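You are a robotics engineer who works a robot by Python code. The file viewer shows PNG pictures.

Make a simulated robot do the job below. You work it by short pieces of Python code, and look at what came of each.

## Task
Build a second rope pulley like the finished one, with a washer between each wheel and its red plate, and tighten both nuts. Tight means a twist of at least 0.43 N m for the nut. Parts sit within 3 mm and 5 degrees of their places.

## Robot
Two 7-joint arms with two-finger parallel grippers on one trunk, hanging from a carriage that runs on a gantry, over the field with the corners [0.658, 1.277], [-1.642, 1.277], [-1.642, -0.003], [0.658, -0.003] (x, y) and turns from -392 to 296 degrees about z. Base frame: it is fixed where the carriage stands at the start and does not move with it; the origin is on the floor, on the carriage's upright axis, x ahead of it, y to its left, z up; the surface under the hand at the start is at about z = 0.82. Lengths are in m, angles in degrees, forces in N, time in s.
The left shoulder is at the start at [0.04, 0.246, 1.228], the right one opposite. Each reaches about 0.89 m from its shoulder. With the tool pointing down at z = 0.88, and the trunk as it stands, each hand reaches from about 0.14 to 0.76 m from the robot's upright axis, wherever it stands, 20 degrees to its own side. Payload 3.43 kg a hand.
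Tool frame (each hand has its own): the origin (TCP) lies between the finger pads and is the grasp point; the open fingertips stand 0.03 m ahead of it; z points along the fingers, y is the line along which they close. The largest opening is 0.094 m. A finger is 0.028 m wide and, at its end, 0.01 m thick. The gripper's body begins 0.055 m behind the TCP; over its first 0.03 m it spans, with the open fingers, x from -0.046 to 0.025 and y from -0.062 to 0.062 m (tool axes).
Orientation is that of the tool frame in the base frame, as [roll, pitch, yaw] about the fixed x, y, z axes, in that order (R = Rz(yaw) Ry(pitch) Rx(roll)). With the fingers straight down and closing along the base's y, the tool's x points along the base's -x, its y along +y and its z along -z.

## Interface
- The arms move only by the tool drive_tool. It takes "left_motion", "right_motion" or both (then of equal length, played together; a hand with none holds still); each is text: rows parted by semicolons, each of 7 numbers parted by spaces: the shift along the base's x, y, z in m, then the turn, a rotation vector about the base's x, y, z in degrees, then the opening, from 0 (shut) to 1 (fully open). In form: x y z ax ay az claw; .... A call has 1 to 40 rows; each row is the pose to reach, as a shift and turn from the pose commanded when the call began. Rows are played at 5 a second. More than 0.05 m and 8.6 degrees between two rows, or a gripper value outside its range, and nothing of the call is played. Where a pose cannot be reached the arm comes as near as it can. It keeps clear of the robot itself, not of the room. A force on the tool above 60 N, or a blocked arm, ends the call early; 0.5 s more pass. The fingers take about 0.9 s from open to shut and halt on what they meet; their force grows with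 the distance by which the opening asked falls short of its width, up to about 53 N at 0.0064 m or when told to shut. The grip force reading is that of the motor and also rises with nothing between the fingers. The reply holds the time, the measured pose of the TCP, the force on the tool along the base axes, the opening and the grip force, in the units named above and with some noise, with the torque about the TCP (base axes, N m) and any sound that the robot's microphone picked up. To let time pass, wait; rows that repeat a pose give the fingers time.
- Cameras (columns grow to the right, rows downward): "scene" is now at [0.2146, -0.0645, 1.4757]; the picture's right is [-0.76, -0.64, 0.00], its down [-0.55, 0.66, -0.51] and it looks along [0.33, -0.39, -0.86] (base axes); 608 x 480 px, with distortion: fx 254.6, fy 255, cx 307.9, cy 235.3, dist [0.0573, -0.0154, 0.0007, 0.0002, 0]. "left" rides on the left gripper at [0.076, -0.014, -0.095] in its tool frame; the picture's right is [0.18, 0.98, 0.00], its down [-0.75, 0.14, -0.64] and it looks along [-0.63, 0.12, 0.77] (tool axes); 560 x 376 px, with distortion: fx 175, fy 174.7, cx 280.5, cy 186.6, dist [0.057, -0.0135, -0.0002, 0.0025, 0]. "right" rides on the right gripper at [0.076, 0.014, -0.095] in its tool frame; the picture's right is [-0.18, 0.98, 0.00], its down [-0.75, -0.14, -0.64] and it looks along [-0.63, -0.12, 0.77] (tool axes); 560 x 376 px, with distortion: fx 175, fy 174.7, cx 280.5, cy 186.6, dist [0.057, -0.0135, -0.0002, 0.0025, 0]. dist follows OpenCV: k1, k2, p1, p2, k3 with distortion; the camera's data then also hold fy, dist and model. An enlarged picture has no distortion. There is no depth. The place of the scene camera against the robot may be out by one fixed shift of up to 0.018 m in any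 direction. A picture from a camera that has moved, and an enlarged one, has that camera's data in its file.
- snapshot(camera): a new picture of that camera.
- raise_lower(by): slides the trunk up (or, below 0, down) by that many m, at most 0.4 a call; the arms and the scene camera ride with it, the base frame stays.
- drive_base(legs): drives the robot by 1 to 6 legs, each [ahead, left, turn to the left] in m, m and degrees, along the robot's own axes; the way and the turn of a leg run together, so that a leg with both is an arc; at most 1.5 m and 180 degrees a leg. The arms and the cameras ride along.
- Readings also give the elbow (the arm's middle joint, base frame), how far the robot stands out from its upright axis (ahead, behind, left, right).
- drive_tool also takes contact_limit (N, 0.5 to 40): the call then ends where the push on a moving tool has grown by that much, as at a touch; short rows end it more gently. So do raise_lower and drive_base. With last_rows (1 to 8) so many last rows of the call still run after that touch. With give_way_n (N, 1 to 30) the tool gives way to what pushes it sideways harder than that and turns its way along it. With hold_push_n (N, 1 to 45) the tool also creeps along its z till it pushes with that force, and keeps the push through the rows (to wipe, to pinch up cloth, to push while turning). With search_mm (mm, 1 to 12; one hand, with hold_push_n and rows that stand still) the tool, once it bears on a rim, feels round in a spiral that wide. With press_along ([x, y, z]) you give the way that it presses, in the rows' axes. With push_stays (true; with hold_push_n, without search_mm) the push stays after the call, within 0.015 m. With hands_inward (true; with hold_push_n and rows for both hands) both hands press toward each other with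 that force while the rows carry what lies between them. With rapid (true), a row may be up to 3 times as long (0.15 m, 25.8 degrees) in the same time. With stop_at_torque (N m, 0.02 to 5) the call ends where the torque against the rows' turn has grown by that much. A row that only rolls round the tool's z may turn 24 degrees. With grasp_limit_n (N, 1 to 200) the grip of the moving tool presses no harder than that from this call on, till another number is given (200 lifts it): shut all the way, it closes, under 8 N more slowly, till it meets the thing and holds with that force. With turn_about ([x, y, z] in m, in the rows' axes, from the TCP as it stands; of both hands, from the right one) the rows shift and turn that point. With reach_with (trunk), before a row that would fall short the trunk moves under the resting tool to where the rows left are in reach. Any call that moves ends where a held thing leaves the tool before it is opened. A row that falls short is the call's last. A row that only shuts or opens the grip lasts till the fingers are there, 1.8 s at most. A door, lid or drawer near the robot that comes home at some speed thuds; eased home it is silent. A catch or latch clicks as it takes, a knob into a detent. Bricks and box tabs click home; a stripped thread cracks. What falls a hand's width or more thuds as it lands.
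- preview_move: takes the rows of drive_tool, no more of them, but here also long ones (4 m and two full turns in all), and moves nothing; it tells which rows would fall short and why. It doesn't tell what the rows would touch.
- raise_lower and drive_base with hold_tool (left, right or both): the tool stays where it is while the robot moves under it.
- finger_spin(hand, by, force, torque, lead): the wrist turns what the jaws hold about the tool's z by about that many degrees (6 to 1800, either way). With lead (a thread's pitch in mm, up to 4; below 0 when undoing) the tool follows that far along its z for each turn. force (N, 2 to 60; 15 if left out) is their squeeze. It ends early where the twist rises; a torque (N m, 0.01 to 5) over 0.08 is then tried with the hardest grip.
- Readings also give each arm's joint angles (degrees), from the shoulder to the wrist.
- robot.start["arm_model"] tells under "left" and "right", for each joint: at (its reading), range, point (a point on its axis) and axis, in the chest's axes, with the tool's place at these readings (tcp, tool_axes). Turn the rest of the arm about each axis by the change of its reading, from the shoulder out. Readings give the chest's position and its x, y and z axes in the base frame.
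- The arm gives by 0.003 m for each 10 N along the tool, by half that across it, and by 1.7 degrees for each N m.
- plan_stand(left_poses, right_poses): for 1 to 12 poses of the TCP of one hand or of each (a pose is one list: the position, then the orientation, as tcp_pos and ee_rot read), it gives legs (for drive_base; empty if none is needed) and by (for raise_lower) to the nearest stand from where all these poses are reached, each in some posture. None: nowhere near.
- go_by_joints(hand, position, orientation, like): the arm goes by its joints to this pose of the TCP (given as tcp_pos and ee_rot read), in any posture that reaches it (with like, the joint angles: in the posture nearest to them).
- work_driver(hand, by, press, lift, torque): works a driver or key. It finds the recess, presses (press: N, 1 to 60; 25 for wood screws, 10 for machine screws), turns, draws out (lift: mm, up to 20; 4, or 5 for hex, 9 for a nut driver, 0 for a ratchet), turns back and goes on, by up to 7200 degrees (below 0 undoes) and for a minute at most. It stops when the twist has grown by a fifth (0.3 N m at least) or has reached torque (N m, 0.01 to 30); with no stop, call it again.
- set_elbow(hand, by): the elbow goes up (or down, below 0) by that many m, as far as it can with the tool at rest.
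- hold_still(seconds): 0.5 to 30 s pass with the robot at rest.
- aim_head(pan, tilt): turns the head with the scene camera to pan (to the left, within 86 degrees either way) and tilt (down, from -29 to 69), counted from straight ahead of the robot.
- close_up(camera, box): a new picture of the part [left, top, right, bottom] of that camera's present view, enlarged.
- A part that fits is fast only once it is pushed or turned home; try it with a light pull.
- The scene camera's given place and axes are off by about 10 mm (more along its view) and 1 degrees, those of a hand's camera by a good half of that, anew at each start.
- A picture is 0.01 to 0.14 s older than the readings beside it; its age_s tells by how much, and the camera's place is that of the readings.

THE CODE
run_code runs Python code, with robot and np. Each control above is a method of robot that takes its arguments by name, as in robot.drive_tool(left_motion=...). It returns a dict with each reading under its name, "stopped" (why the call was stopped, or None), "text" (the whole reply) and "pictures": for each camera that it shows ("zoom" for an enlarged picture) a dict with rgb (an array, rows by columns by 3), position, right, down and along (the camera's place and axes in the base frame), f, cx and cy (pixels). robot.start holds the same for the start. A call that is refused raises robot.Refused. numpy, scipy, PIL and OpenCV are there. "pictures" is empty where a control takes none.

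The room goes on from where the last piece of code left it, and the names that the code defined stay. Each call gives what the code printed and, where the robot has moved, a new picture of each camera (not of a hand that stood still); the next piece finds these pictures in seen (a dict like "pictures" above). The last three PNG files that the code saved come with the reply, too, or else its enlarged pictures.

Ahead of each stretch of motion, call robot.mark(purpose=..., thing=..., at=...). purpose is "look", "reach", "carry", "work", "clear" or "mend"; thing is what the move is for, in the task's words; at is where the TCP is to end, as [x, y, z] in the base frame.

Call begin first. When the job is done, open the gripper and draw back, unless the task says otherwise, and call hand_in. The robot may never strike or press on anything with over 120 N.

Request:
begin()

```text
The code runs in /workdir/runs/start0.
clock: 0.0
left_tcp_pos: [0.5269, -0.0068, 1.1872]
left_ee_rot: [179.9, 0.1, 179.9]
left_ft_force: [-0.8, 0.0, 0.1]
left_ft_torque: [-0.03, 0.0, -0.01]
left_gripper_width: 0.0942
left_finger_force: 0.0
left_joint angles: [129.1, -3.4, -115.2, 66.0, -83.6, 46.3, 153.0]
left_elbow: [0.3119, 0.1976, 1.4287]
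right_tcp_pos: [0.3557, -0.3685, 1.1582]
right_ee_rot: [-180.0, 0.0, -180.0]
right_ft_force: [-0.1, 0.6, 0.4]
right_ft_torque: [-0.02, 0.02, 0.0]
right_gripper_width: 0.0942
right_finger_force: 0.0
right_joint angles: [-5.5, 128.3, 22.1, 125.3, -76.0, 38.5, 139.8]
right_elbow: [0.0885, -0.5082, 1.4428]
trunk travel left (down, up): [-0.541, 0.24]
robot x, y, heading: [-0.0007, 0.0027, -0.1]
stands out: [0.581, 0.094, 0.31, 0.589]
chest position: [-0.0007, 0.0007, 1.2281]
chest axes: [[1.0, 0.0, 0.0], [0.0, 1.0, 0.0], [0.0, 0.0, 1.0]]
head pan, tilt: [-49.9, 59.0]
at 0 s; pictures: scene, right, left
```

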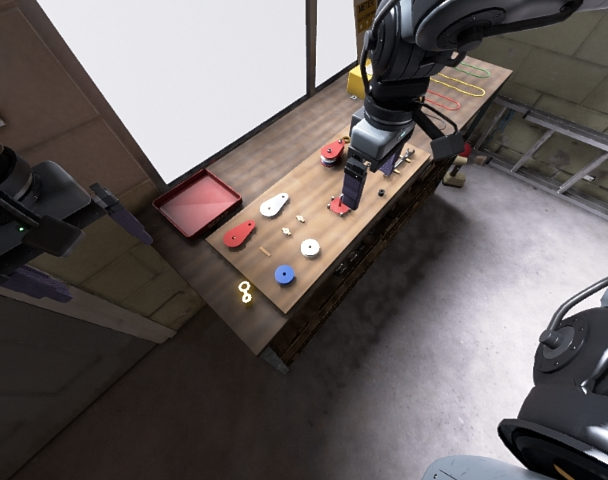

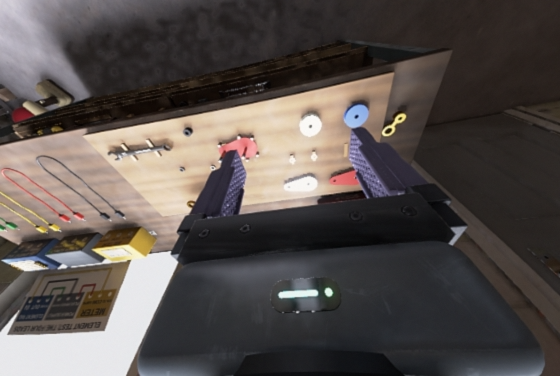

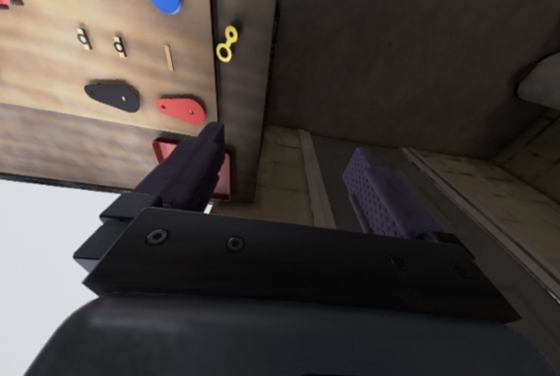

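```python
from PIL import Image
import cv2
print(robot.start.keys())
for k,v in robot.start['pictures'].items():
    print(k,{a:b for a,b in v.items() if a!='rgb'})
print(robot.start['arm_model'])
def save(p,name):
    Image.fromarray(p['rgb'] if isinstance(p,dict) else p).save(name)
a=robot.close_up(camera='scene',box=[200,120,440,320])
print(a['text'])
b=robot.close_up(camera='scene',box=[305,125,385,185])
c=robot.close_up(camera='scene',box=[305,170,395,230])
print(a['pictures']['zoom']['rgb'].shape)
```

```text
dict_keys(['stopped', 'text', 'clock', 'left_tcp_pos', 'left_ee_rot', 'left_ft_force', 'left_ft_torque', 'left_gripper_width', 'left_finger_force', 'left_joint angles', 'left_elbow', 'right_tcp_pos', 'right_ee_rot', 'right_ft_force', 'right_ft_torque', 'right_gripper_width', 'right_finger_force', 'right_joint angles', 'right_elbow', 'trunk travel left (down, up)', 'robot x, y, heading', 'stands out', 'chest position', 'chest axes', 'head pan, tilt', 'pictures', 'arm_model'])
scene {'position': array([ 0.2146, -0.0645,  1.4757]), 'right': array([-0.7645, -0.6446,  0.    ]), 'down': array([-0.5526,  0.6554, -0.5148]), 'along': array([ 0.3319, -0.3936, -0.8573]), 'f': 254.6, 'cx': 307.9, 'cy': 235.3, 'fy': 255.0, 'dist': array([ 0.0573, -0.0154,  0.0007,  0.0002,  0.    ]), 'model': 'radial', 'age_s': 0.037}
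right {'position': array([ 0.2801, -0.3548,  1.2551]), 'right': array([ 1.836e-01,  9.830e-01, -4.000e-04]), 'down': array([ 0.7543, -0.1406,  0.6412]), 'along': array([ 0.6303, -0.1181, -0.7674]), 'f': 175.0, 'cx': 280.5, 'cy': 186.6, 'fy': 174.7, 'dist': array([ 0.057 , -0.0135, -0.0002,  0.0025,  0.    ]), 'model': 'radial', 'age_s': 0.024}
left {'position': array([ 0.4506, -0.0216,  1.2816]), 'right': array([-1.833e-01,  9.831e-01, -1.000e-04]), 'down': array([0.7544, 0.1407, 0.6412]), 'along': array([ 0.6303,  0.1174, -0.7674]), 'f': 175.0, 'cx': 280.5, 'cy': 186.6, 'fy': 174.7, 'dist': array([ 0.057 , -0.0135, -0.0002,  0.0025,  0.    ]), 'model': 'radial', 'age_s': 0.025}
{'left': {'at': [129.11, -3.36, -115.16, 66.02, -83.65, 46.31, 153.01], 'range': [[-66.0, 170.0], [-23.0, 147.0], [-147.0, 147.0], [2.0, 144.0], [-84.0, 84.0], [-115.0, 115.0], [-172.0, 172.0]], 'point': [[0.04, 0.1732, 0.0], [0.04, 0.2462, 0.0], [0.1187, 0.2402, 0.064], [0.3095, 0.198, 0.202], [0.4766, -0.0326, 0.2031], [0.527, -0.0069, 0.1491], [0.527, -0.0069, 0.0941]], 'axis': [[0.0, -1.0, 0.0], [-0.6309, 0.0, 0.7759], [-0.7746, 0.0587, -0.6298], [0.5903, 0.4245, -0.6865], [-0.6154, -0.3136, -0.7231], [-0.4538, 0.8911, -0.0003], [-0.0003, 0.0002, 1.0]], 'slides': [False, False, False, False, False, False, False], 'tcp': [0.527, -0.007, -0.0409], 'tool_axes': [[-1.0, 0.0, -0.0003], [0.0, 1.0, -0.0002], [0.0003, -0.0002, -1.0]]}, 'right': {'at': [-5.53, 128.34, 22.14, 125.28, -76.0, 38.5, 139.81], 'range': [[-66.0, 170.0], [-23.0, 147.0], [-147.0, 147.0], [2.0, 144.0], [-84.0, 84.0], [-115.0, 115.0], [-172.0, 172.0]], 'point': [[0.04, -0.1732, 0.0], [0.04, -0.2462, 0.0], [0.0461, -0.3259, 0.0628], [0.09, -0.5046, 0.2156], [0.3185, -0.3382, 0.1815], [0.3556, -0.3696, 0.1203], [0.3556, -0.3696, 0.0653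]], 'axis': [[0.0, -1.0, 0.0], [-0.9954, 0.0, 0.0963], [0.0597, -0.7844, 0.6174], [-0.3051, 0.5746, 0.7595], [0.5978, -0.5053, 0.6224], [0.6455, 0.7637, 0.0001], [-0.0001, 0.0002, -1.0]], 'slides': [False, False, False, False, False, False, False], 'tcp': [0.3556, -0.3695, -0.0697], 'tool_axes': [[-1.0, 0.0002, 0.0001], [0.0002, 1.0, 0.0002], [-0.0001, 0.0002, -1.0]]}}
2.42 times; it has an f, cx and cy of its own
(480, 608, 3)
at 0 s; pictures: 002_zoom.png, 003_zoom.png, 004_zoom.png
```

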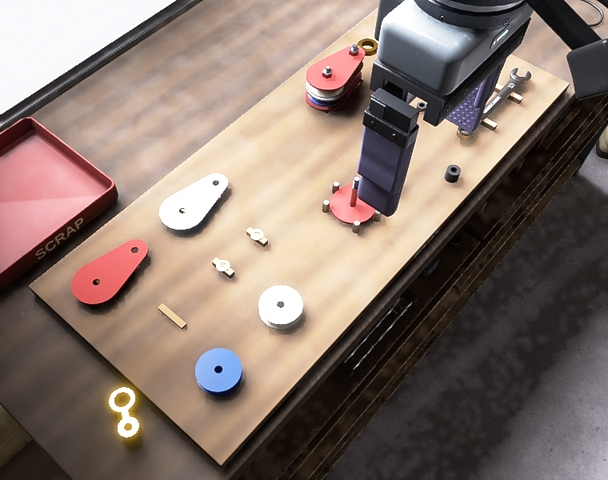

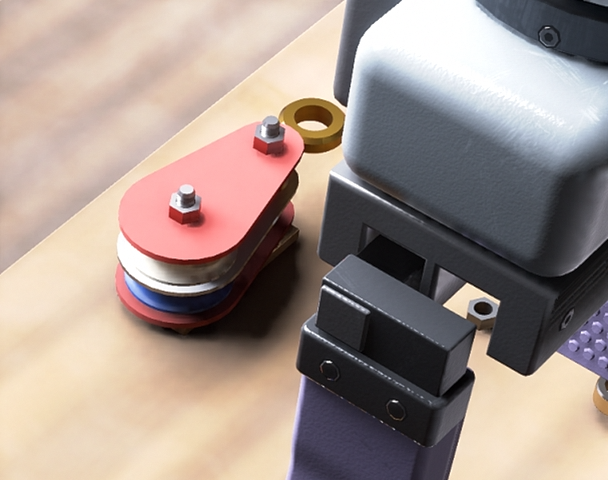

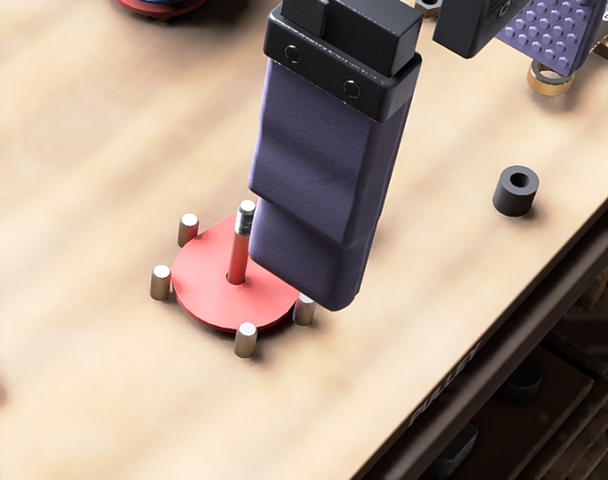

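```python
a=robot.close_up(camera='right',box=[90,110,270,230])
b=robot.close_up(camera='right',box=[200,120,290,180])
c=robot.close_up(camera='right',box=[270,90,420,200])
```

```text
at 0 s; pictures: 005_zoom.png, 006_zoom.png, 007_zoom.png
```

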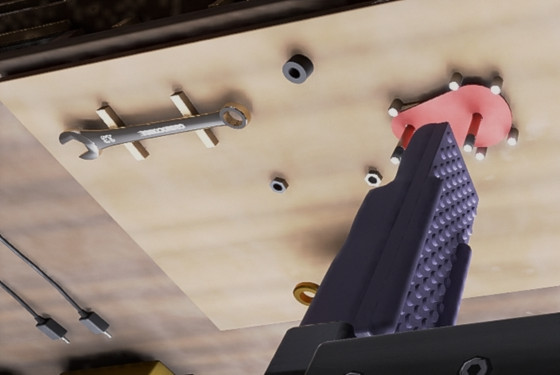

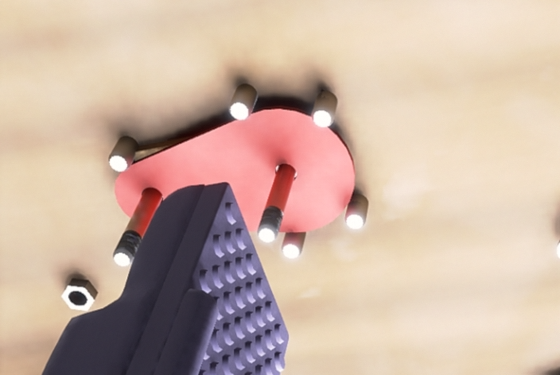

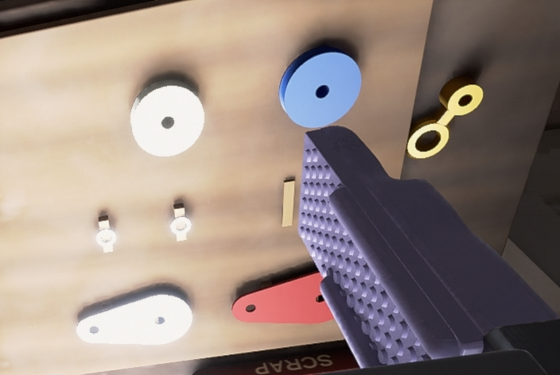

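```python
a=robot.close_up(camera='left',box=[60,0,260,134])
b=robot.close_up(camera='scene',box=[215,185,315,265])
c=robot.close_up(camera='scene',box=[228,232,328,312])
```

```text
at 0 s; pictures: 008_zoom.png, 009_zoom.png, 010_zoom.png
```

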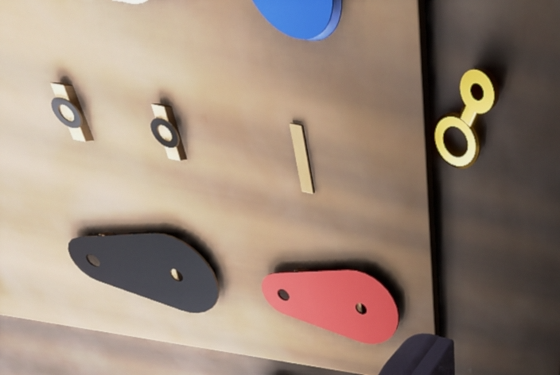

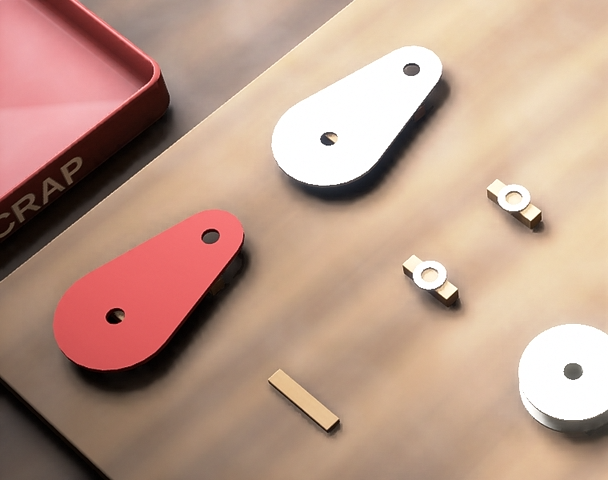

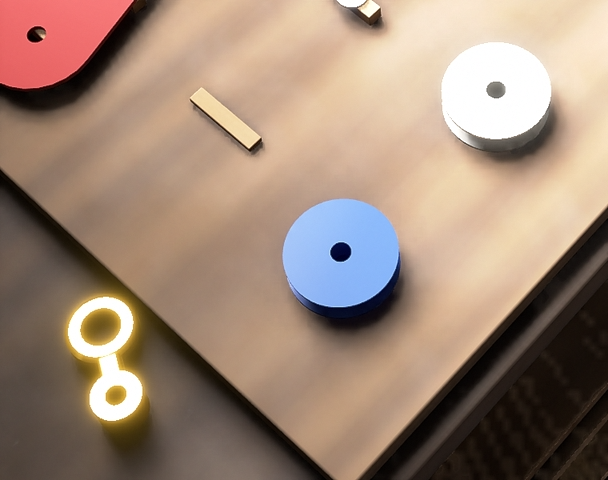

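```python
from scipy.spatial.transform import Rotation as Rot
from scipy.optimize import least_squares
np.set_printoptions(precision=4,suppress=True,linewidth=150)
def camR(p):
    R=np.array([p['right'],p['down'],p['along']]).T
    u,s,vt=np.linalg.svd(R); return u@vt
def K(p): return np.array([[p['f'],0,p['cx']],[0,p.get('fy',p['f']),p['cy']],[0,0,1.]])
def D(p): return np.array(p.get('dist',np.zeros(5)),float) if p.get('dist',None) is not None else np.zeros(5)
def ray(p,uv):
    n=cv2.undistortPointsIter(np.array([[uv]],float),K(p),D(p),None,None,(3,50,1e-9))[0,0]
    d=camR(p)@np.array([n[0],n[1],1]); return np.array(p['position']),d/np.linalg.norm(d)
def onz(p,uv,z):
    o,d=ray(p,uv); return o+d*(z-o[2])/d[2]
def proj(p,X):
    X=np.atleast_2d(X).astype(float); Xc=(X-p['position'])@camR(p)
    return cv2.projectPoints(Xc,np.zeros(3),np.zeros(3),K(p),D(p))[0][:,0]
def tri(obs):
    A=np.zeros((3,3));b=np.zeros(3);rs=[]
    for p,uv in obs:
        o,d=ray(p,uv);M=np.eye(3)-np.outer(d,d);A+=M;b+=M@o;rs.append((o,M))
    X=np.linalg.solve(A,b);return X,[round(np.linalg.norm(M@(X-o))*1000,1) for o,M in rs]
def zoom(cam,box): return robot.close_up(camera=cam,box=[int(round(x)) for x in box])['pictures']['zoom']
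S1=zoom('scene',[200,120,440,320]);S2=zoom('scene',[305,125,385,185]);S3=zoom('scene',[305,170,395,230])
R1=zoom('right',[90,110,270,230]);R2=zoom('right',[200,120,290,180]);R3=zoom('right',[270,90,420,200])
L1=zoom('left',[60,0,260,134]);S4=zoom('scene',[215,185,315,265]);S5=zoom('scene',[228,232,328,312])
print({a:b for a,b in S1.items() if a!='rgb'})
print('blue',tri([(S5,(341,252)),(R3,(322,91))]))
print('white',tri([(S5,(496,90)),(R3,(167,122))]))
print('eye small',tri([(S5,(116,395)),(R3,(465,100)),(L1,(477,92))]))
print('eye big',tri([(S5,(101,327)),(R3,(428,140)),(L1,(456,141))]))
print('washer1',tri([(S4,(514,198)),(R3,(106,237)),(L1,(66,113))]))
print('washer2',tri([(S4,(429,275)),(R3,(180,225)),(L1,(165,133))]))
print('mid big',tri([(S4,(329,138)),(R3,(160,320)),(L1,(177,274))]))
print('mid small',tri([(S4,(411,69)),(R3,(94,329)),(L1,(94,260))]))
print('red big',tri([(S4,(115,316)),(L1,(361,308))]))
print('red small',tri([(S4,(210,236)),(R3,(250,308)),(L1,(283,295))]))
print('bolt A top',tri([(S3,(247,206)),(R2,(267,235))]))
print('bolt A base',tri([(S3,(236,277)),(R2,(286,171))]))
print('spacer',tri([(S3,(519,180)),(R1,(294,72))]))
print('nut1',tri([(S2,(483,307)),(R2,(78,297))]))
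z=zoom('scene',[312,132,356,172])
```

```text
{'position': array([ 0.2146, -0.0645,  1.4757]), 'right': array([-0.7645, -0.6446,  0.    ]), 'down': array([-0.5526,  0.6554, -0.5148]), 'along': array([ 0.3319, -0.3936, -0.8573]), 'f': 617.4, 'cx': 275.6, 'cy': 276.3, 'age_s': 0.037}
blue (array([ 0.4301, -0.2193,  0.865 ]), [np.float64(6.7), np.float64(6.7)])
white (array([ 0.4266, -0.3175,  0.8766]), [np.float64(7.4), np.float64(7.4)])
eye small (array([ 0.4661, -0.1148,  0.8389]), [np.float64(5.4), np.float64(5.3), np.float64(1.9)])
eye big (array([ 0.4954, -0.131 ,  0.8324]), [np.float64(5.3), np.float64(4.4), np.float64(2.4)])
washer1 (array([ 0.5188, -0.373 ,  0.8578]), [np.float64(10.9), np.float64(5.4), np.float64(6.4)])
washer2 (array([ 0.5203, -0.3158,  0.855 ]), [np.float64(8.9), np.float64(4.5), np.float64(5.0)])
mid big (array([ 0.6117, -0.3396,  0.8562]), [np.float64(9.8), np.float64(4.4), np.float64(6.5)])
mid small (array([ 0.6111, -0.3973,  0.8569]), [np.float64(11.4), np.float64(5.5), np.float64(7.5)])
red big (array([ 0.6336, -0.2169,  0.8166]), [np.float64(0.8), np.float64(0.8)])
red small (array([ 0.6146, -0.263 ,  0.854 ]), [np.float64(7.6), np.float64(3.2), np.float64(5.4)])
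bolt A top (array([ 0.4328, -0.4558,  0.9584]), [np.float64(5.7), np.float64(5.7)])
bolt A base (array([ 0.4345, -0.4582,  0.9106]), [np.float64(6.5), np.float64(6.5)])
spacer (array([ 0.3625, -0.5316,  0.963 ]), [np.float64(9.9), np.float64(9.9)])
nut1 (array([ 0.3725, -0.4464,  1.0989]), [np.float64(2.7), np.float64(2.7)])
at 0 s; pictures: 018_zoom.png, 019_zoom.png, 020_zoom.png
```

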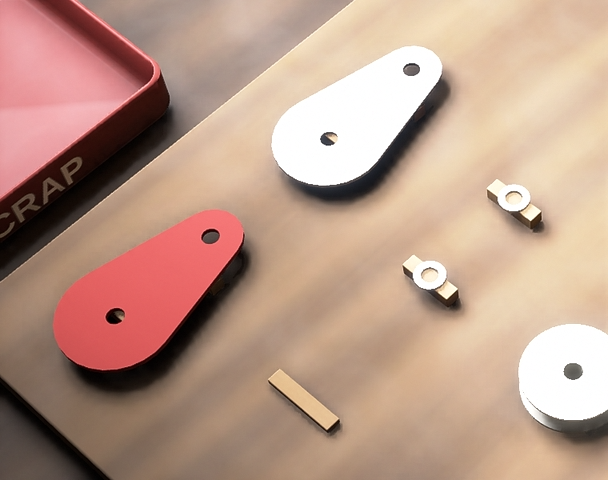

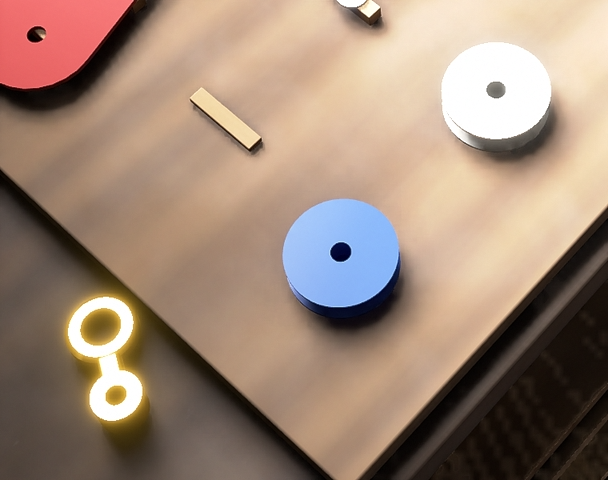

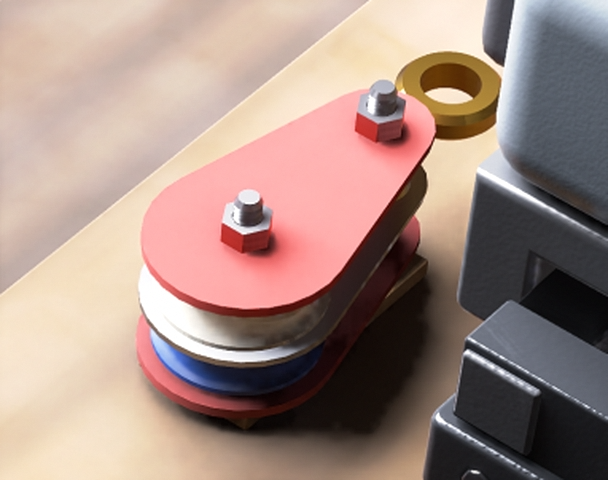

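```python
a=zoom('left',[195,20,265,67]); b=zoom('right',[365,103,425,143]); c=zoom('right',[170,110,470,260])
```

```text
at 0 s; pictures: 021_zoom.png, 022_zoom.png, 023_zoom.png
```

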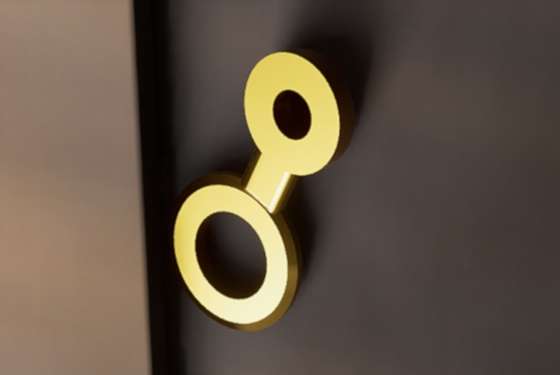

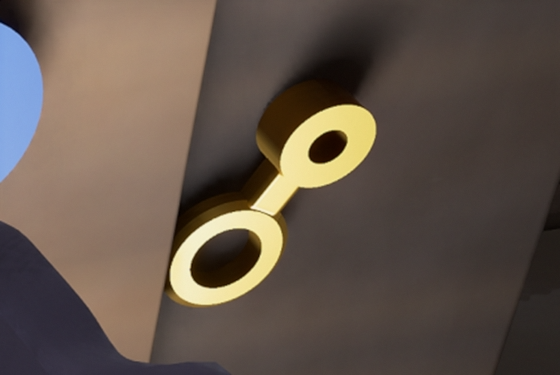

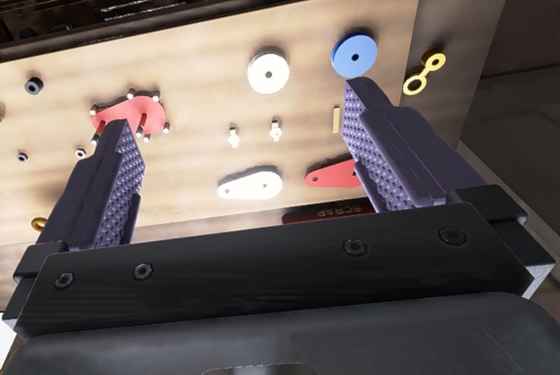

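```python
P0=robot.start['pictures']
for n,p,uv,z in [('boltA base',R2,(286,171),.845),('boltB base',R2,(152,196),.845),('spacer',R1,(294,72),.85),('nut1',R2,(78,297),.84),('nut2',R1,(278,186),.84),('wr ring',R1,(234,118),.85),('wr jaw',R1,(75,147),.85),('blue',R3,(322,91),.85),('white',R3,(167,122),.85),('w1',R3,(106,237),.843),('w2',R3,(180,225),.843),('model ring',R1,(307,294),.87),
 ('s boltA',S3,(236,277),.845),('s modelA',S2,(185,215),.885),('s modelB',S2,(269,145),.885),('s ring',S2,(313,119),.877),('s blue',S5,(341,252),.85)]:
    print(n,onz(p,uv,z))
poses=[[0.47,-0.115,0.86,180,0,240],[0.52,-0.37,0.865,180,0,180],[0.62,-0.34,0.87,180,0,-90],[0.62,-0.2,0.87,180,0,-90],[0.46,-0.48,0.87,180,0,180],[0.46,-0.48,0.98,180,0,-90],[0.46,-0.54,0.93,180,0,-90],[0.39,-0.61,0.86,180,0,180],[0.51,-0.67,0.86,180,0,180],[0.51,-0.67,0.95,180,0,180],[0.44,-0.22,0.87,180,0,180]]
print(robot.plan_stand(right_poses=poses))
print(robot.plan_stand(right_poses=poses+[[0.45,-0.78,0.87,180,0,-90]]))
```

```text
boltA base [ 0.4722 -0.4805  0.845 ]
boltB base [ 0.473  -0.5391  0.845 ]
spacer [ 0.4085 -0.6054  0.85  ]
nut1 [ 0.5175 -0.5939  0.84  ]
nut2 [ 0.5083 -0.6816  0.84  ]
wr ring [ 0.4353 -0.6732  0.85  ]
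wr jaw [ 0.4351 -0.8205  0.85  ]
blue [ 0.4434 -0.2139  0.85  ]
white [ 0.4454 -0.3156  0.85  ]
w1 [ 0.5315 -0.3692  0.843 ]
w2 [ 0.5314 -0.3113  0.843 ]
model ring [ 0.6159 -0.699   0.87  ]
s boltA [ 0.4525 -0.5001  0.845 ]
s modelA [ 0.5978 -0.6301  0.885 ]
s modelB [ 0.5969 -0.6909  0.885 ]
s ring [ 0.5971 -0.7269  0.877 ]
s blue [ 0.4282 -0.2218  0.85  ]
{'stopped': None, 'text': 'legs: [[0.15, 0.0, 0.0]]\nby: 0.0', 'legs': [[0.15, 0.0, 0.0]], 'by': 0.0, 'pictures': {}}
{'stopped': None, 'text': 'legs: [[0.15, 0.0, 0.0]]\nby: 0.0', 'legs': [[0.15, 0.0, 0.0]], 'by': 0.0, 'pictures': {}}
at 0 s; pictures: scene
```

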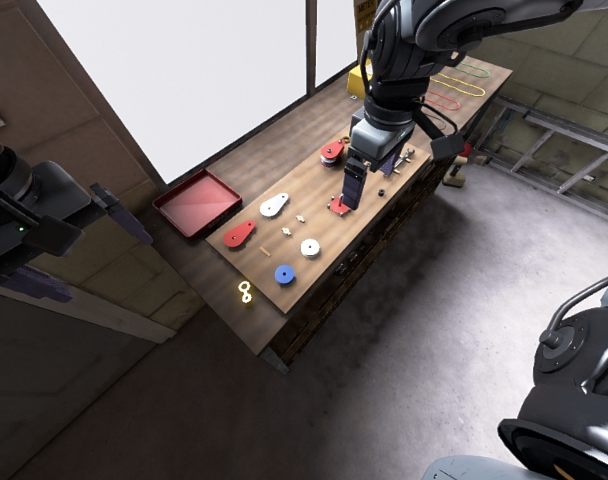

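```python
print('bench back',onz(P0['scene'],(135,215),.82),onz(P0['scene'],(300,105),.82),'front',onz(P0['scene'],(258,356),.82),onz(P0['scene'],(512,70),.82))
AM=robot.start['arm_model']
def fk(q,hand='right',full=False):
    m=AM[hand];R=np.eye(3);t=np.zeros(3);pts=[]
    for i in range(7):
        a=np.array(m['axis'][i]);a=a/np.linalg.norm(a);p=np.array(m['point'][i])
        pts.append(R@p+t)
        Ri=Rot.from_rotvec(a*np.radians(q[i]-m['at'][i])).as_matrix()
        t=t+R@(p-Ri@p);R=R@Ri
    T=np.array(m['tool_axes']).T
    out=(R@np.array(m['tcp'])+t,R@T)
    return out+(pts,) if full else out
rng=np.array(AM['right']['range'])
def Rdown(yaw): return Rot.from_euler('xyz',[180,0,yaw],degrees=True).as_matrix()
def ik(p,R,chest,head,q0):
    Rc=Rot.from_euler('z',head,degrees=True).as_matrix()
    pc=Rc.T@(np.array(p)-chest);Rr=Rc.T@R
    mid=rng.mean(1);half=(rng[:,1]-rng[:,0])/2
    def f(q):
        a,b=fk(q);return np.r_[(a-pc)*1000,Rot.from_matrix(b@Rr.T).as_rotvec()*300,0.5*((q-mid)/half)**3]
    s=least_squares(f,np.clip(q0,rng[:,0]+.1,rng[:,1]-.1),bounds=(rng[:,0],rng[:,1]),max_nfev=200)
    return s.x,np.linalg.norm(s.fun[:6])
q0=np.array(AM['right']['at'])
tg=[('eye',[0.47,-0.115,0.86],300),('w',[0.53,-0.37,0.865],180),('mid',[0.62,-0.34,0.87],270),('red',[0.62,-0.2,0.87],270),('A',[0.47,-0.48,0.87],180),('Ahi',[0.47,-0.48,0.98],270),('B',[0.47,-0.54,0.93],200),('sp',[0.41,-0.61,0.86],180),('n2',[0.51,-0.68,0.86],180),('blue',[0.44,-0.215,0.87],180),('bluehi',[0.44,-0.215,0.98],180),('wr',[0.435,-0.75,0.87],270)]
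for ch,hd in [((0.15,0,1.228),0),((0.10,0,1.15),0),((0.1,0,1.228),-20)]:
    print(ch,hd)
    for n,p,y in tg:
        qq=q0.copy();qq[6]=140-(y-180)
        q,e=ik(p,Rdown(y),np.array(ch),hd,qq);print('  ',n,np.round(q),round(e,2))
```

```text
bench back [ 0.9233 -0.0778  0.82  ] [ 0.9106 -0.8377  0.82  ] front [ 0.3471 -0.0425  0.82  ] [ 0.3219 -1.6521  0.82  ]
(0.15, 0, 1.228) 0
   eye [-66. 147.  44. 134. -47.  -6.  61.] 60.76
   w [-54. 126.  21. 119. -47.   1. 143.] 0.0
   mid [-63. 138.  30. 103. -46.  11.  55.] 0.0
   red [-66. 147.  41. 110. -47.   7.  71.] 29.36
   A [-24. 108.  -8. 118. -54.  -0. 121.] 0.0
   Ahi [ -2. 120. -18. 125. -57.  14.  35.] 0.0
   B [ -6. 115. -24. 114. -53.  11.  94.] 0.0
   sp [  8. 109. -50. 106. -46.   8.  99.] 0.0
   n2 [-44. 112.  -3.  78. -44.  24.  97.] 0.0
   blue [-66. 139.  37. 138. -50. -12. 172.] 15.41
   bluehi [-66. 123.  66. 144. -75.   7. 172.] 29.09
   wr [-24. 105. -23.  72. -47.  27.  -7.] 0.0
(0.1, 0, 1.15) 0
   eye [-66. 147.  59. 128. -61.   5.  61.] 30.05
   w [-46. 129.  26. 114. -55.  13. 142.] 0.0
   mid [-57. 141.  34.  96. -54.  21.  51.] 0.0
   red [-66. 147.  53. 100. -61.  15.  65.] 18.13
   A [-23. 118.  -1. 115. -56.  13. 125.] 0.0
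   Ahi [ -7. 127.  -4. 117. -61.  27.  35.] 0.0
   B [-11. 123. -11. 109. -58.  23.  95.] 0.0
   sp [ -1. 116. -32. 104. -52.  17. 103.] 0.0
   n2 [-42. 120.  -2.  74. -48.  33.  98.] 0.0
   blue [-66. 132.  58. 135. -69.   3. 172.] 6.97
   bluehi [-61. 128.  77. 136. -84.  21. 172.] 9.64
   wr [-29. 116. -18.  70. -47.  37.  -2.] 0.0
(0.1, 0, 1.228) -20
   eye [-66. 147.  52. 128. -44.   0.  39.] 157.93
   w [-66. 147.  40. 103. -45.  11. 136.] 56.53
   mid [-66. 147.  44.  99. -43.  12.  45.] 120.16
   red [-66. 147.  51. 110. -43.   7.  56.] 175.72
   A [-66. 145.  31.  95. -45.  16. 126.] 0.0
   Ahi [-53. 141.  36.  99. -57.  23.  34.] 0.0
   B [-60. 140.  31.  90. -52.  23.  96.] 0.0
   sp [-64. 134.  21.  87. -42.  21. 109.] 0.0
   n2 [-66. 147.   8.  70. -23.  35. 118.] 48.27
   blue [-66. 147.  48. 125. -48.   1. 156.] 80.99
   bluehi [-66. 147.  67. 125. -66.  11. 161.] 41.51
   wr [-66. 145.  -5.  65. -11.  41.  28.] 30.76
at 0 s; pictures: none, as the robot has not moved
```

```python
tg=[('eye',[0.47,-0.115,0.86],240),('eyehi',[0.47,-0.115,0.95],240),('w',[0.53,-0.37,0.865],180),('w2',[0.53,-0.31,0.93],180),('mid',[0.62,-0.34,0.87],270),('red',[0.62,-0.2,0.87],270),('A',[0.47,-0.48,0.87],180),('Ahi',[0.47,-0.48,0.98],270),('B',[0.47,-0.54,0.93],200),('sp',[0.41,-0.61,0.86],180),('n2',[0.51,-0.68,0.86],180),('blue',[0.44,-0.215,0.87],180),('bluehi',[0.44,-0.215,0.96],180),('wr',[0.435,-0.75,0.87],270)]
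for ch,hd in [((0.05,0,1.228),20),((0.05,0,1.16),20),((0.05,0.02,1.19),15),((0.03,0,1.19),25),((0.08,0.02,1.228),20)]:
    print(ch,hd)
    for n,p,y in tg:
        qq=q0.copy();qq[6]=140-(y-180)
        q,e=ik(p,Rdown(y),np.array(ch),hd,qq);print('  ',n,np.round(q),round(e,2),round(np.minimum(q-rng[:,0],rng[:,1]-q).min()))
```

```text
(0.05, 0, 1.228) 20
   eye [-65. 140.  34. 127. -48.  -5. 125.] 0.0 1
   eyehi [-50. 136.  37. 133. -55.   6. 128.] 0.0 11
   w [-21. 105. -11. 113. -55.   1. 135.] 0.0 29
   w2 [-22. 114.  -1. 121. -57.   7. 148.] 0.0 23
   mid [-49. 122.   9.  98. -44.  15.  52.] 0.0 17
   red [-60. 135.  25. 102. -45.  12.  70.] 0.0 6
   A [ 22. 112. -62. 112. -47.   5. 119.] 0.0 32
   Ahi [ 24. 125. -53. 118. -55.  17.  31.] 0.0 22
   B [ 23. 120. -63. 108. -48.  16.  92.] 0.0 27
   sp [ 27. 117. -84. 100. -34.  16. 103.] 0.0 30
   n2 [  2. 103. -54.  68. -44.  30.  94.] 0.0 40
   blue [-50. 121.  17. 136. -50. -10. 170.] 0.0 2
   bluehi [-65. 102.  62. 142. -84.   1. 172.] 2.59 0
   wr [  9. 107. -77.  65. -27.  39.   6.] 0.0 40
(0.05, 0, 1.16) 20
   eye [-54. 137.  36. 132. -54.   3. 127.] 0.0 10
   eyehi [-39. 135.  39. 135. -60.  17. 129.] 0.0 9
   w [ -7. 114. -19. 118. -56.   9. 138.] 0.0 26
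   w2 [ -9. 120.  -6. 124. -60.  16. 149.] 0.0 20
   mid [-36. 122.   6. 102. -52.  18.  50.] 0.0 25
   red [-50. 133.  26. 105. -52.  17.  69.] 0.0 14
   A [ 25. 120. -57. 117. -53.  12. 120.] 0.0 27
   Ahi [ 27. 131. -47. 118. -61.  25.  30.] 0.0 16
   B [ 26. 127. -57. 109. -55.  23.  91.] 0.0 20
   sp [ 33. 125. -79. 103. -45.  19. 100.] 0.0 22
   n2 [  4. 112. -55.  73. -46.  34.  95.] 0.0 35
   blue [-59. 104.  50. 141. -78.  -3. 172.] 0.11 0
   bluehi [-29. 105.  39. 143. -84.  16. 172.] 8.1 0
   wr [ 14. 114. -76.  69. -37.  41.   0.] 0.0 33
(0.05, 0.02, 1.19) 15
   eye [-60. 140.  38. 127. -52.   0. 122.] 0.0 6
   eyehi [-46. 137.  41. 132. -58.  13. 124.] 0.0 10
   w [-28. 113.  -0. 111. -55.   8. 135.] 0.0 29
   w2 [-25. 120.   7. 119. -59.  14. 146.] 0.0 25
   mid [-49. 127.  14.  96. -47.  19.  49.] 0.0 17
   red [-59. 138.  30. 100. -49.  17.  66.] 0.0 7
   A [  9. 113. -44. 110. -51.  11. 118.] 0.0 33
   Ahi [ 15. 126. -39. 114. -57.  23.  29.] 0.0 21
   B [ 13. 121. -47. 104. -52.  22.  90.] 0.0 26
   sp [ 23. 116. -70.  97. -44.  19. 100.] 0.0 31
   n2 [-24. 107. -26.  64. -47.  35.  92.] 0.0 37
   blue [-45. 123.  21. 136. -54.  -3. 169.] 0.0 3
   bluehi [-24. 124.  19. 141. -60.  12. 171.] 0.0 1
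   wr [ -7. 106. -53.  59. -40.  42.  -3.] 0.0 41
(0.03, 0, 1.19) 25
   eye [-54. 133.  29. 131. -50.  -1. 125.] 0.0 12
   eyehi [-38. 130.  31. 135. -58.  12. 127.] 0.0 9
   w [  3. 111. -34. 115. -54.   7. 135.] 0.0 29
   w2 [ -2. 117. -18. 122. -59.  12. 147.] 0.0 22
   mid [-34. 117.  -1.  99. -50.  16.  48.] 0.0 30
   red [-50. 129.  19. 104. -48.  15.  68.] 0.0 16
   A [ 30. 119. -69. 113. -49.  10. 118.] 0.0 28
   Ahi [ 31. 131. -58. 117. -58.  22.  28.] 0.0 16
   B [ 30. 126. -68. 107. -51.  21.  90.] 0.0 21
   sp [ 33. 124. -88. 100. -37.  20. 102.] 0.0 23
   n2 [ 13. 108. -69.  68. -42.  35.  96.] 0.0 39
   blue [-30. 114.   4. 139. -57.  -5. 170.] 0.0 2
   bluehi [ -9. 105.  10. 143. -79.  10. 172.] 0.05 0
   wr [ 17. 111. -89.  65. -25.  44.   8.] 0.0 36
(0.08, 0.02, 1.228) 20
   eye [-63. 137.  31. 133. -47. -10. 126.] 0.0 3
   eyehi [-47. 133.  34. 140. -55.   3. 130.] 0.0 4
   w [ -1. 106. -33. 117. -53.   0. 132.] 0.0 27
   w2 [ -8. 113. -16. 126. -57.   5. 146.] 0.0 18
   mid [-41. 117.   4. 103. -46.  11.  48.] 0.0 25
   red [-56. 131.  21. 108. -45.   9.  69.] 0.0 10
   A [ 28. 115. -72. 114. -45.   5. 115.] 0.0 30
   Ahi [ 32. 128. -62. 120. -55.  16.  26.] 0.0 19
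   B [ 29. 123. -71. 109. -47.  16.  88.] 0.0 24
   sp [ 25. 119. -88. 100. -28.  18. 102.] 0.0 28
   n2 [ 11. 105. -67.  69. -40.  31.  93.] 0.0 42
   blue [-45. 116.  10. 141. -51. -14. 168.] 0.0 3
   bluehi [-51.  98.  47. 144. -84.   1. 170.] 15.71 0
   wr [  6. 107. -84.  65. -15.  42.  11.] 0.0 40
at 0 s; pictures: none, as the robot has not moved
```

```python
import time,pickle
OBJ={'blue':([0.4434,-0.2139,0.85],.04),'white':([0.4454,-0.3156,0.85],.04),'w1':([0.5315,-0.3692,0.843],.025),'w2':([0.5314,-0.3113,0.843],.025),
'mid':([0.625,-0.36,0.845],.065),'red':([0.625,-0.225,0.845],.065),'eye':([0.485,-0.118,0.835],.045),'jig':([0.472,-0.505,0.865],.07),'spacer':([0.4085,-0.6054,0.845],.025),
'nut1':([0.5175,-0.5939,0.84],.02),'nut2':([0.5083,-0.6816,0.84],.02),'model':([0.615,-0.645,0.87],.085),'wrench':([0.435,-0.745,0.85],.1)}
VIEWS=[]
def zoom_at(cam,p,X,r,maxz=6):
    H,W=p['rgb'].shape[:2]
    X=np.array(X,float)
    if (X-p['position'])@p['along']<0.02: return None
    c=proj(p,X)[0]
    if not(0<c[0]<W and 0<c[1]<H): return None
    n=(X-p['position'])@camR(p)
    if np.hypot(n[0],n[1])/n[2]>1.9: return None
    a=np.linspace(0,2*np.pi,16)
    pts=proj(p,np.vstack([X+np.c_[r*np.cos(a),r*np.sin(a),0*a],X+[0,0,r*.6],X-[0,0,r*.6]]))
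    lo,hi=pts.min(0),pts.max(0);c=(lo+hi)/2
    w=min(max(hi[0]-lo[0],(hi[1]-lo[1])*W/H,W/maxz),W);h=w*H/W
    x0=np.clip(c[0]-w/2,0,W-w);y0=np.clip(c[1]-h/2,0,H-h)
    return zoom(cam,[x0,y0,x0+w,y0+h])
def capture(cam='right',names=None):
    r=robot.snapshot(camera=cam);p=r['pictures'][cam]
    v={'cam':cam,'full':p,'z':{},'r':{k:x for k,x in r.items() if k!='pictures'}}
    for n in (names or OBJ):
        z=zoom_at(cam,p,*OBJ[n])
        if z is not None: v['z'][n]=z
    VIEWS.append(v);print('view',len(VIEWS)-1,cam,list(v['z']));return v
def sheet(imgs,name,cols=3,scale=1):
    ims=[(i['rgb'] if isinstance(i,dict) else i) for i in imgs]
    h=max(i.shape[0] for i in ims);w=max(i.shape[1] for i in ims);rows=(len(ims)+cols-1)//cols
    o=np.zeros((rows*h,min(cols,len(ims))*w,3),np.uint8)
    for k,i in enumerate(ims): o[k//cols*h:k//cols*h+i.shape[0],k%cols*w:k%cols*w+i.shape[1]]=i
    if scale!=1:o=cv2.resize(o,None,fx=scale,fy=scale,interpolation=cv2.INTER_AREA if scale<1 else cv2.INTER_CUBIC)
    Image.fromarray(o).save(name)
t=time.time();v=capture();print(time.time()-t);print(v['r'])
vs=capture('scene');vl=capture('left')
sheet(list(v['z'].values()),'a.png',4,0.7)
```

```text
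view 0 right ['blue', 'white', 'w1', 'w2', 'mid', 'red', 'eye', 'jig', 'spacer', 'nut1', 'nut2', 'model', 'wrench']
7.094525098800659
{'stopped': None, 'text': 'taken', 'taken': ''}
view 1 scene ['blue', 'white', 'w1', 'w2', 'mid', 'red', 'eye', 'jig', 'spacer', 'nut1', 'nut2', 'model', 'wrench']
view 2 left ['w1', 'w2', 'mid', 'red', 'eye']
at 0 s; pictures: a.png
```

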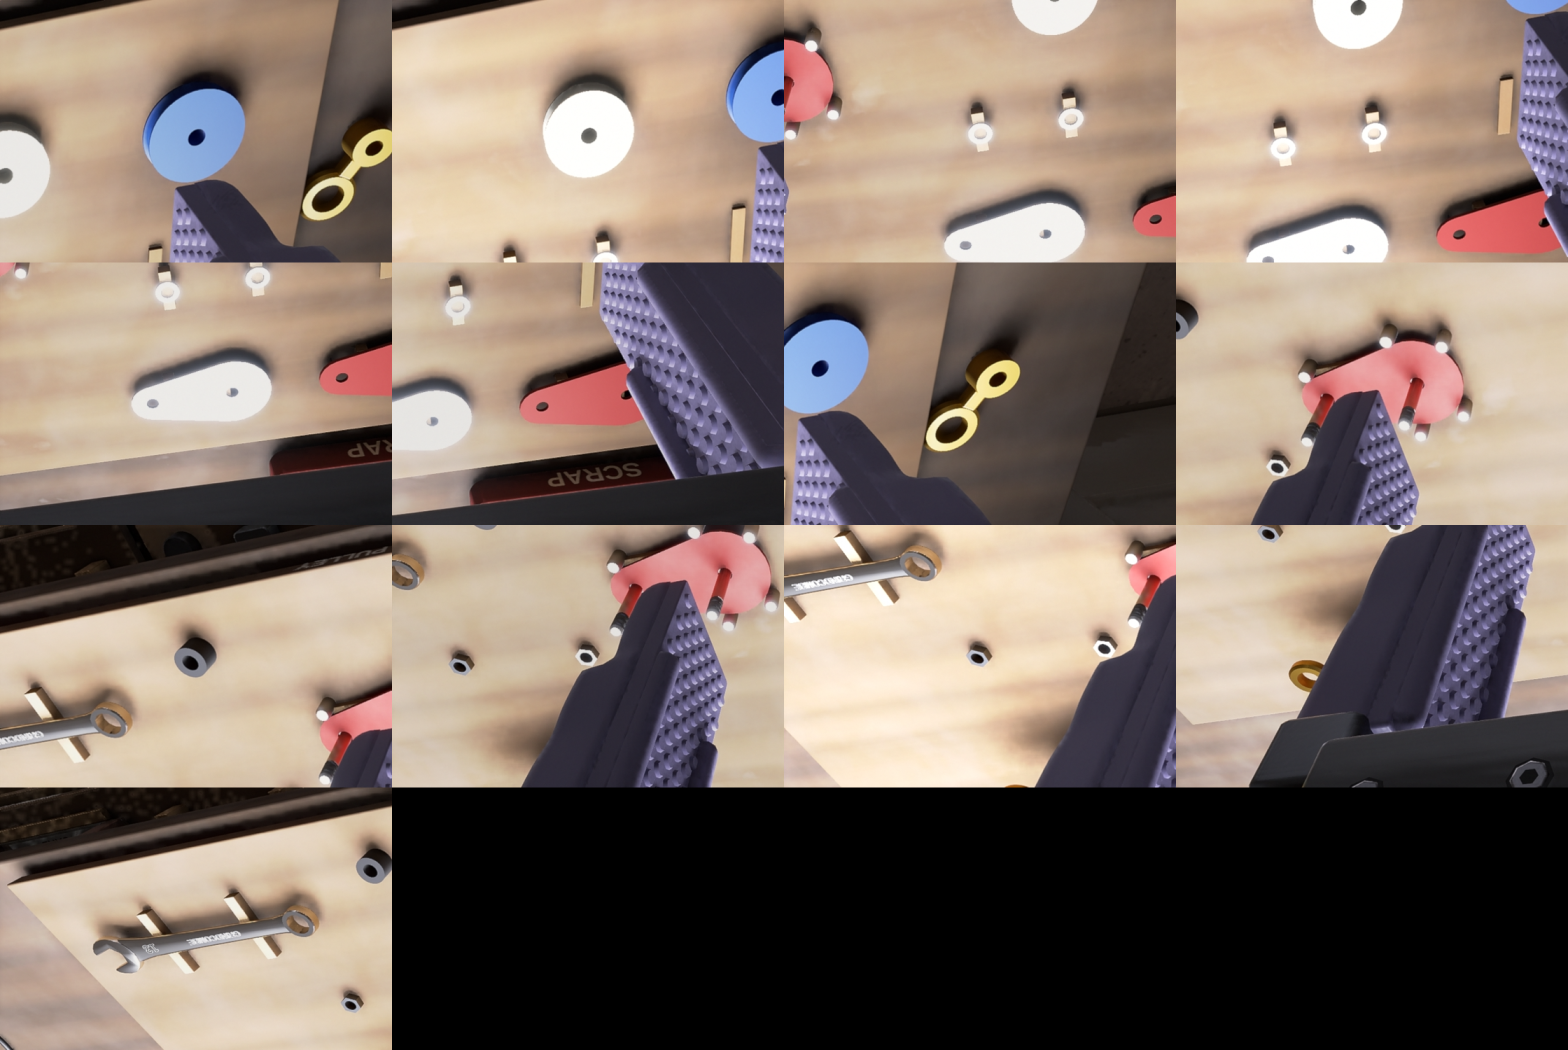

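```python
VIEWS[0]['r']={k:x for k,x in robot.start.items() if k!='pictures'}
robot.mark(purpose='reach',thing='washer',at=[0.5315,-0.3692,0.87])
r=robot.drive_base(legs=[[0.02,0.0,25]]);print(r['text'])
r=robot.aim_head(pan=-80,tilt=52);print(r['text'])
LAST=r
```

```text
clock: 1.8
left_tcp_pos: [0.5008, 0.2217, 1.1868]
left_ee_rot: [180.0, 0.0, -155.0]
left_ft_force: [0.3, 0.3, 0.1]
left_ft_torque: [-0.02, 0.01, 0.0]
left_gripper_width: 0.0942
left_finger_force: 0.1
left_joint angles: [129.1, -3.3, -115.1, 66.0, -83.6, 46.3, 153.0]
left_elbow: [0.2159, 0.3162, 1.4311]
right_tcp_pos: [0.4982, -0.1799, 1.1588]
right_ee_rot: [-180.0, -0.1, -155.0]
right_ft_force: [0.3, 0.4, 0.4]
right_ft_torque: [0.02, -0.03, -0.01]
right_gripper_width: 0.0942
right_finger_force: 0.1
right_joint angles: [-5.5, 128.4, 22.1, 125.3, -76.0, 38.5, 139.8]
right_elbow: [0.3118, -0.4163, 1.4456]
trunk travel left (down, up): [-0.541, 0.24]
robot x, y, heading: [0.02, 0.0065, 24.9]
stands out: [0.58, 0.094, 0.31, 0.589]
chest position: [0.0196, 0.0042, 1.2283]
chest axes: [[0.9063, 0.4225, -0.0001], [-0.4225, 0.9063, 0.0], [0.0001, 0.0, 1.0]]
head pan, tilt: [-49.9, 59.0]
clock: 3.2
left_tcp_pos: [0.5008, 0.222, 1.1868]
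left_ee_rot: [180.0, 0.0, -155.0]
left_ft_force: [0.5, 0.2, -0.4]
left_ft_torque: [-0.01, -0.03, 0.03]
left_gripper_width: 0.0942
left_finger_force: 0.1
left_joint angles: [129.1, -3.4, -115.2, 66.0, -83.6, 46.3, 153.0]
left_elbow: [0.2159, 0.3162, 1.4311]
right_tcp_pos: [0.4985, -0.1796, 1.1588]
right_ee_rot: [-180.0, -0.1, -155.0]
right_ft_force: [-0.6, -0.1, 0.0]
right_ft_torque: [0.03, -0.01, 0.02]
right_gripper_width: 0.0942
right_finger_force: 0.1
right_joint angles: [-5.5, 128.3, 22.1, 125.3, -76.0, 38.5, 139.8]
right_elbow: [0.3168, -0.4139, 1.4448]
trunk travel left (down, up): [-0.541, 0.24]
robot x, y, heading: [0.0201, 0.0065, 24.9]
stands out: [0.581, 0.094, 0.31, 0.589]
chest position: [0.0197, 0.0043, 1.2283]
chest axes: [[0.9061, 0.423, 0.0], [-0.423, 0.9061, 0.0], [0.0, 0.0, 1.0]]
head pan, tilt: [-80.1, 52.1]
at 3 s; pictures: scene, right, left
```

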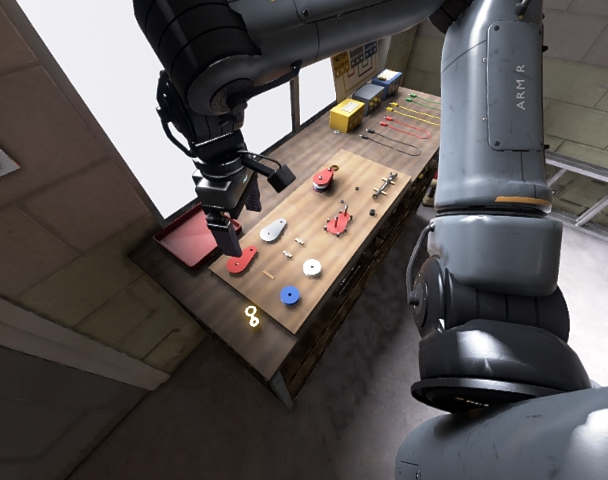

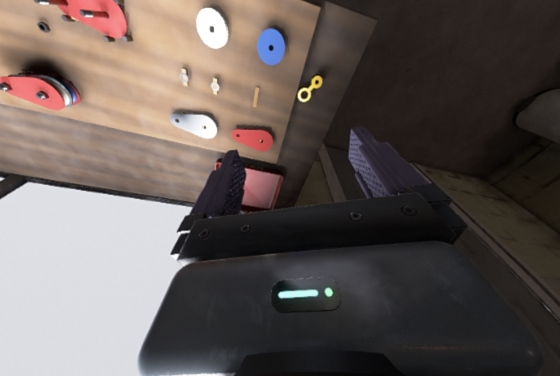

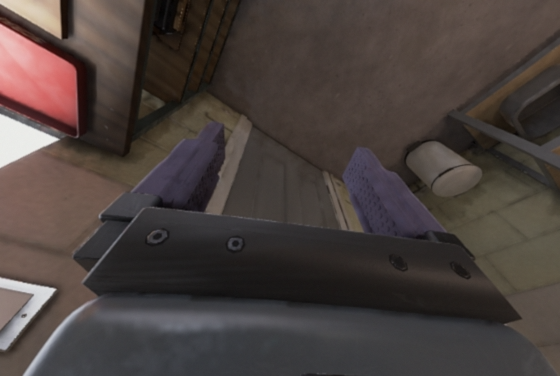

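```python
v=capture();v['r']={k:x for k,x in LAST.items() if k!='pictures'}
vs=capture('scene')
sheet(list(v['z'].values()),'a.png',4,0.7)
sheet([vs['z'][k] for k in ['model','jig','eye','wrench']],'b.png',2)
z=zoom('right',[0,60,93,122]);z2=zoom('scene',[303,158,351,198])
sheet([z,z2],'c.png',2,1.4)
```

```text
view 3 right ['blue', 'white', 'w1', 'w2', 'mid', 'red', 'eye', 'jig', 'nut1', 'model']
view 4 scene ['blue', 'white', 'w1', 'w2', 'mid', 'red', 'eye', 'jig', 'spacer', 'nut1', 'nut2', 'model', 'wrench']
at 3 s; pictures: a.png, b.png, c.png
```

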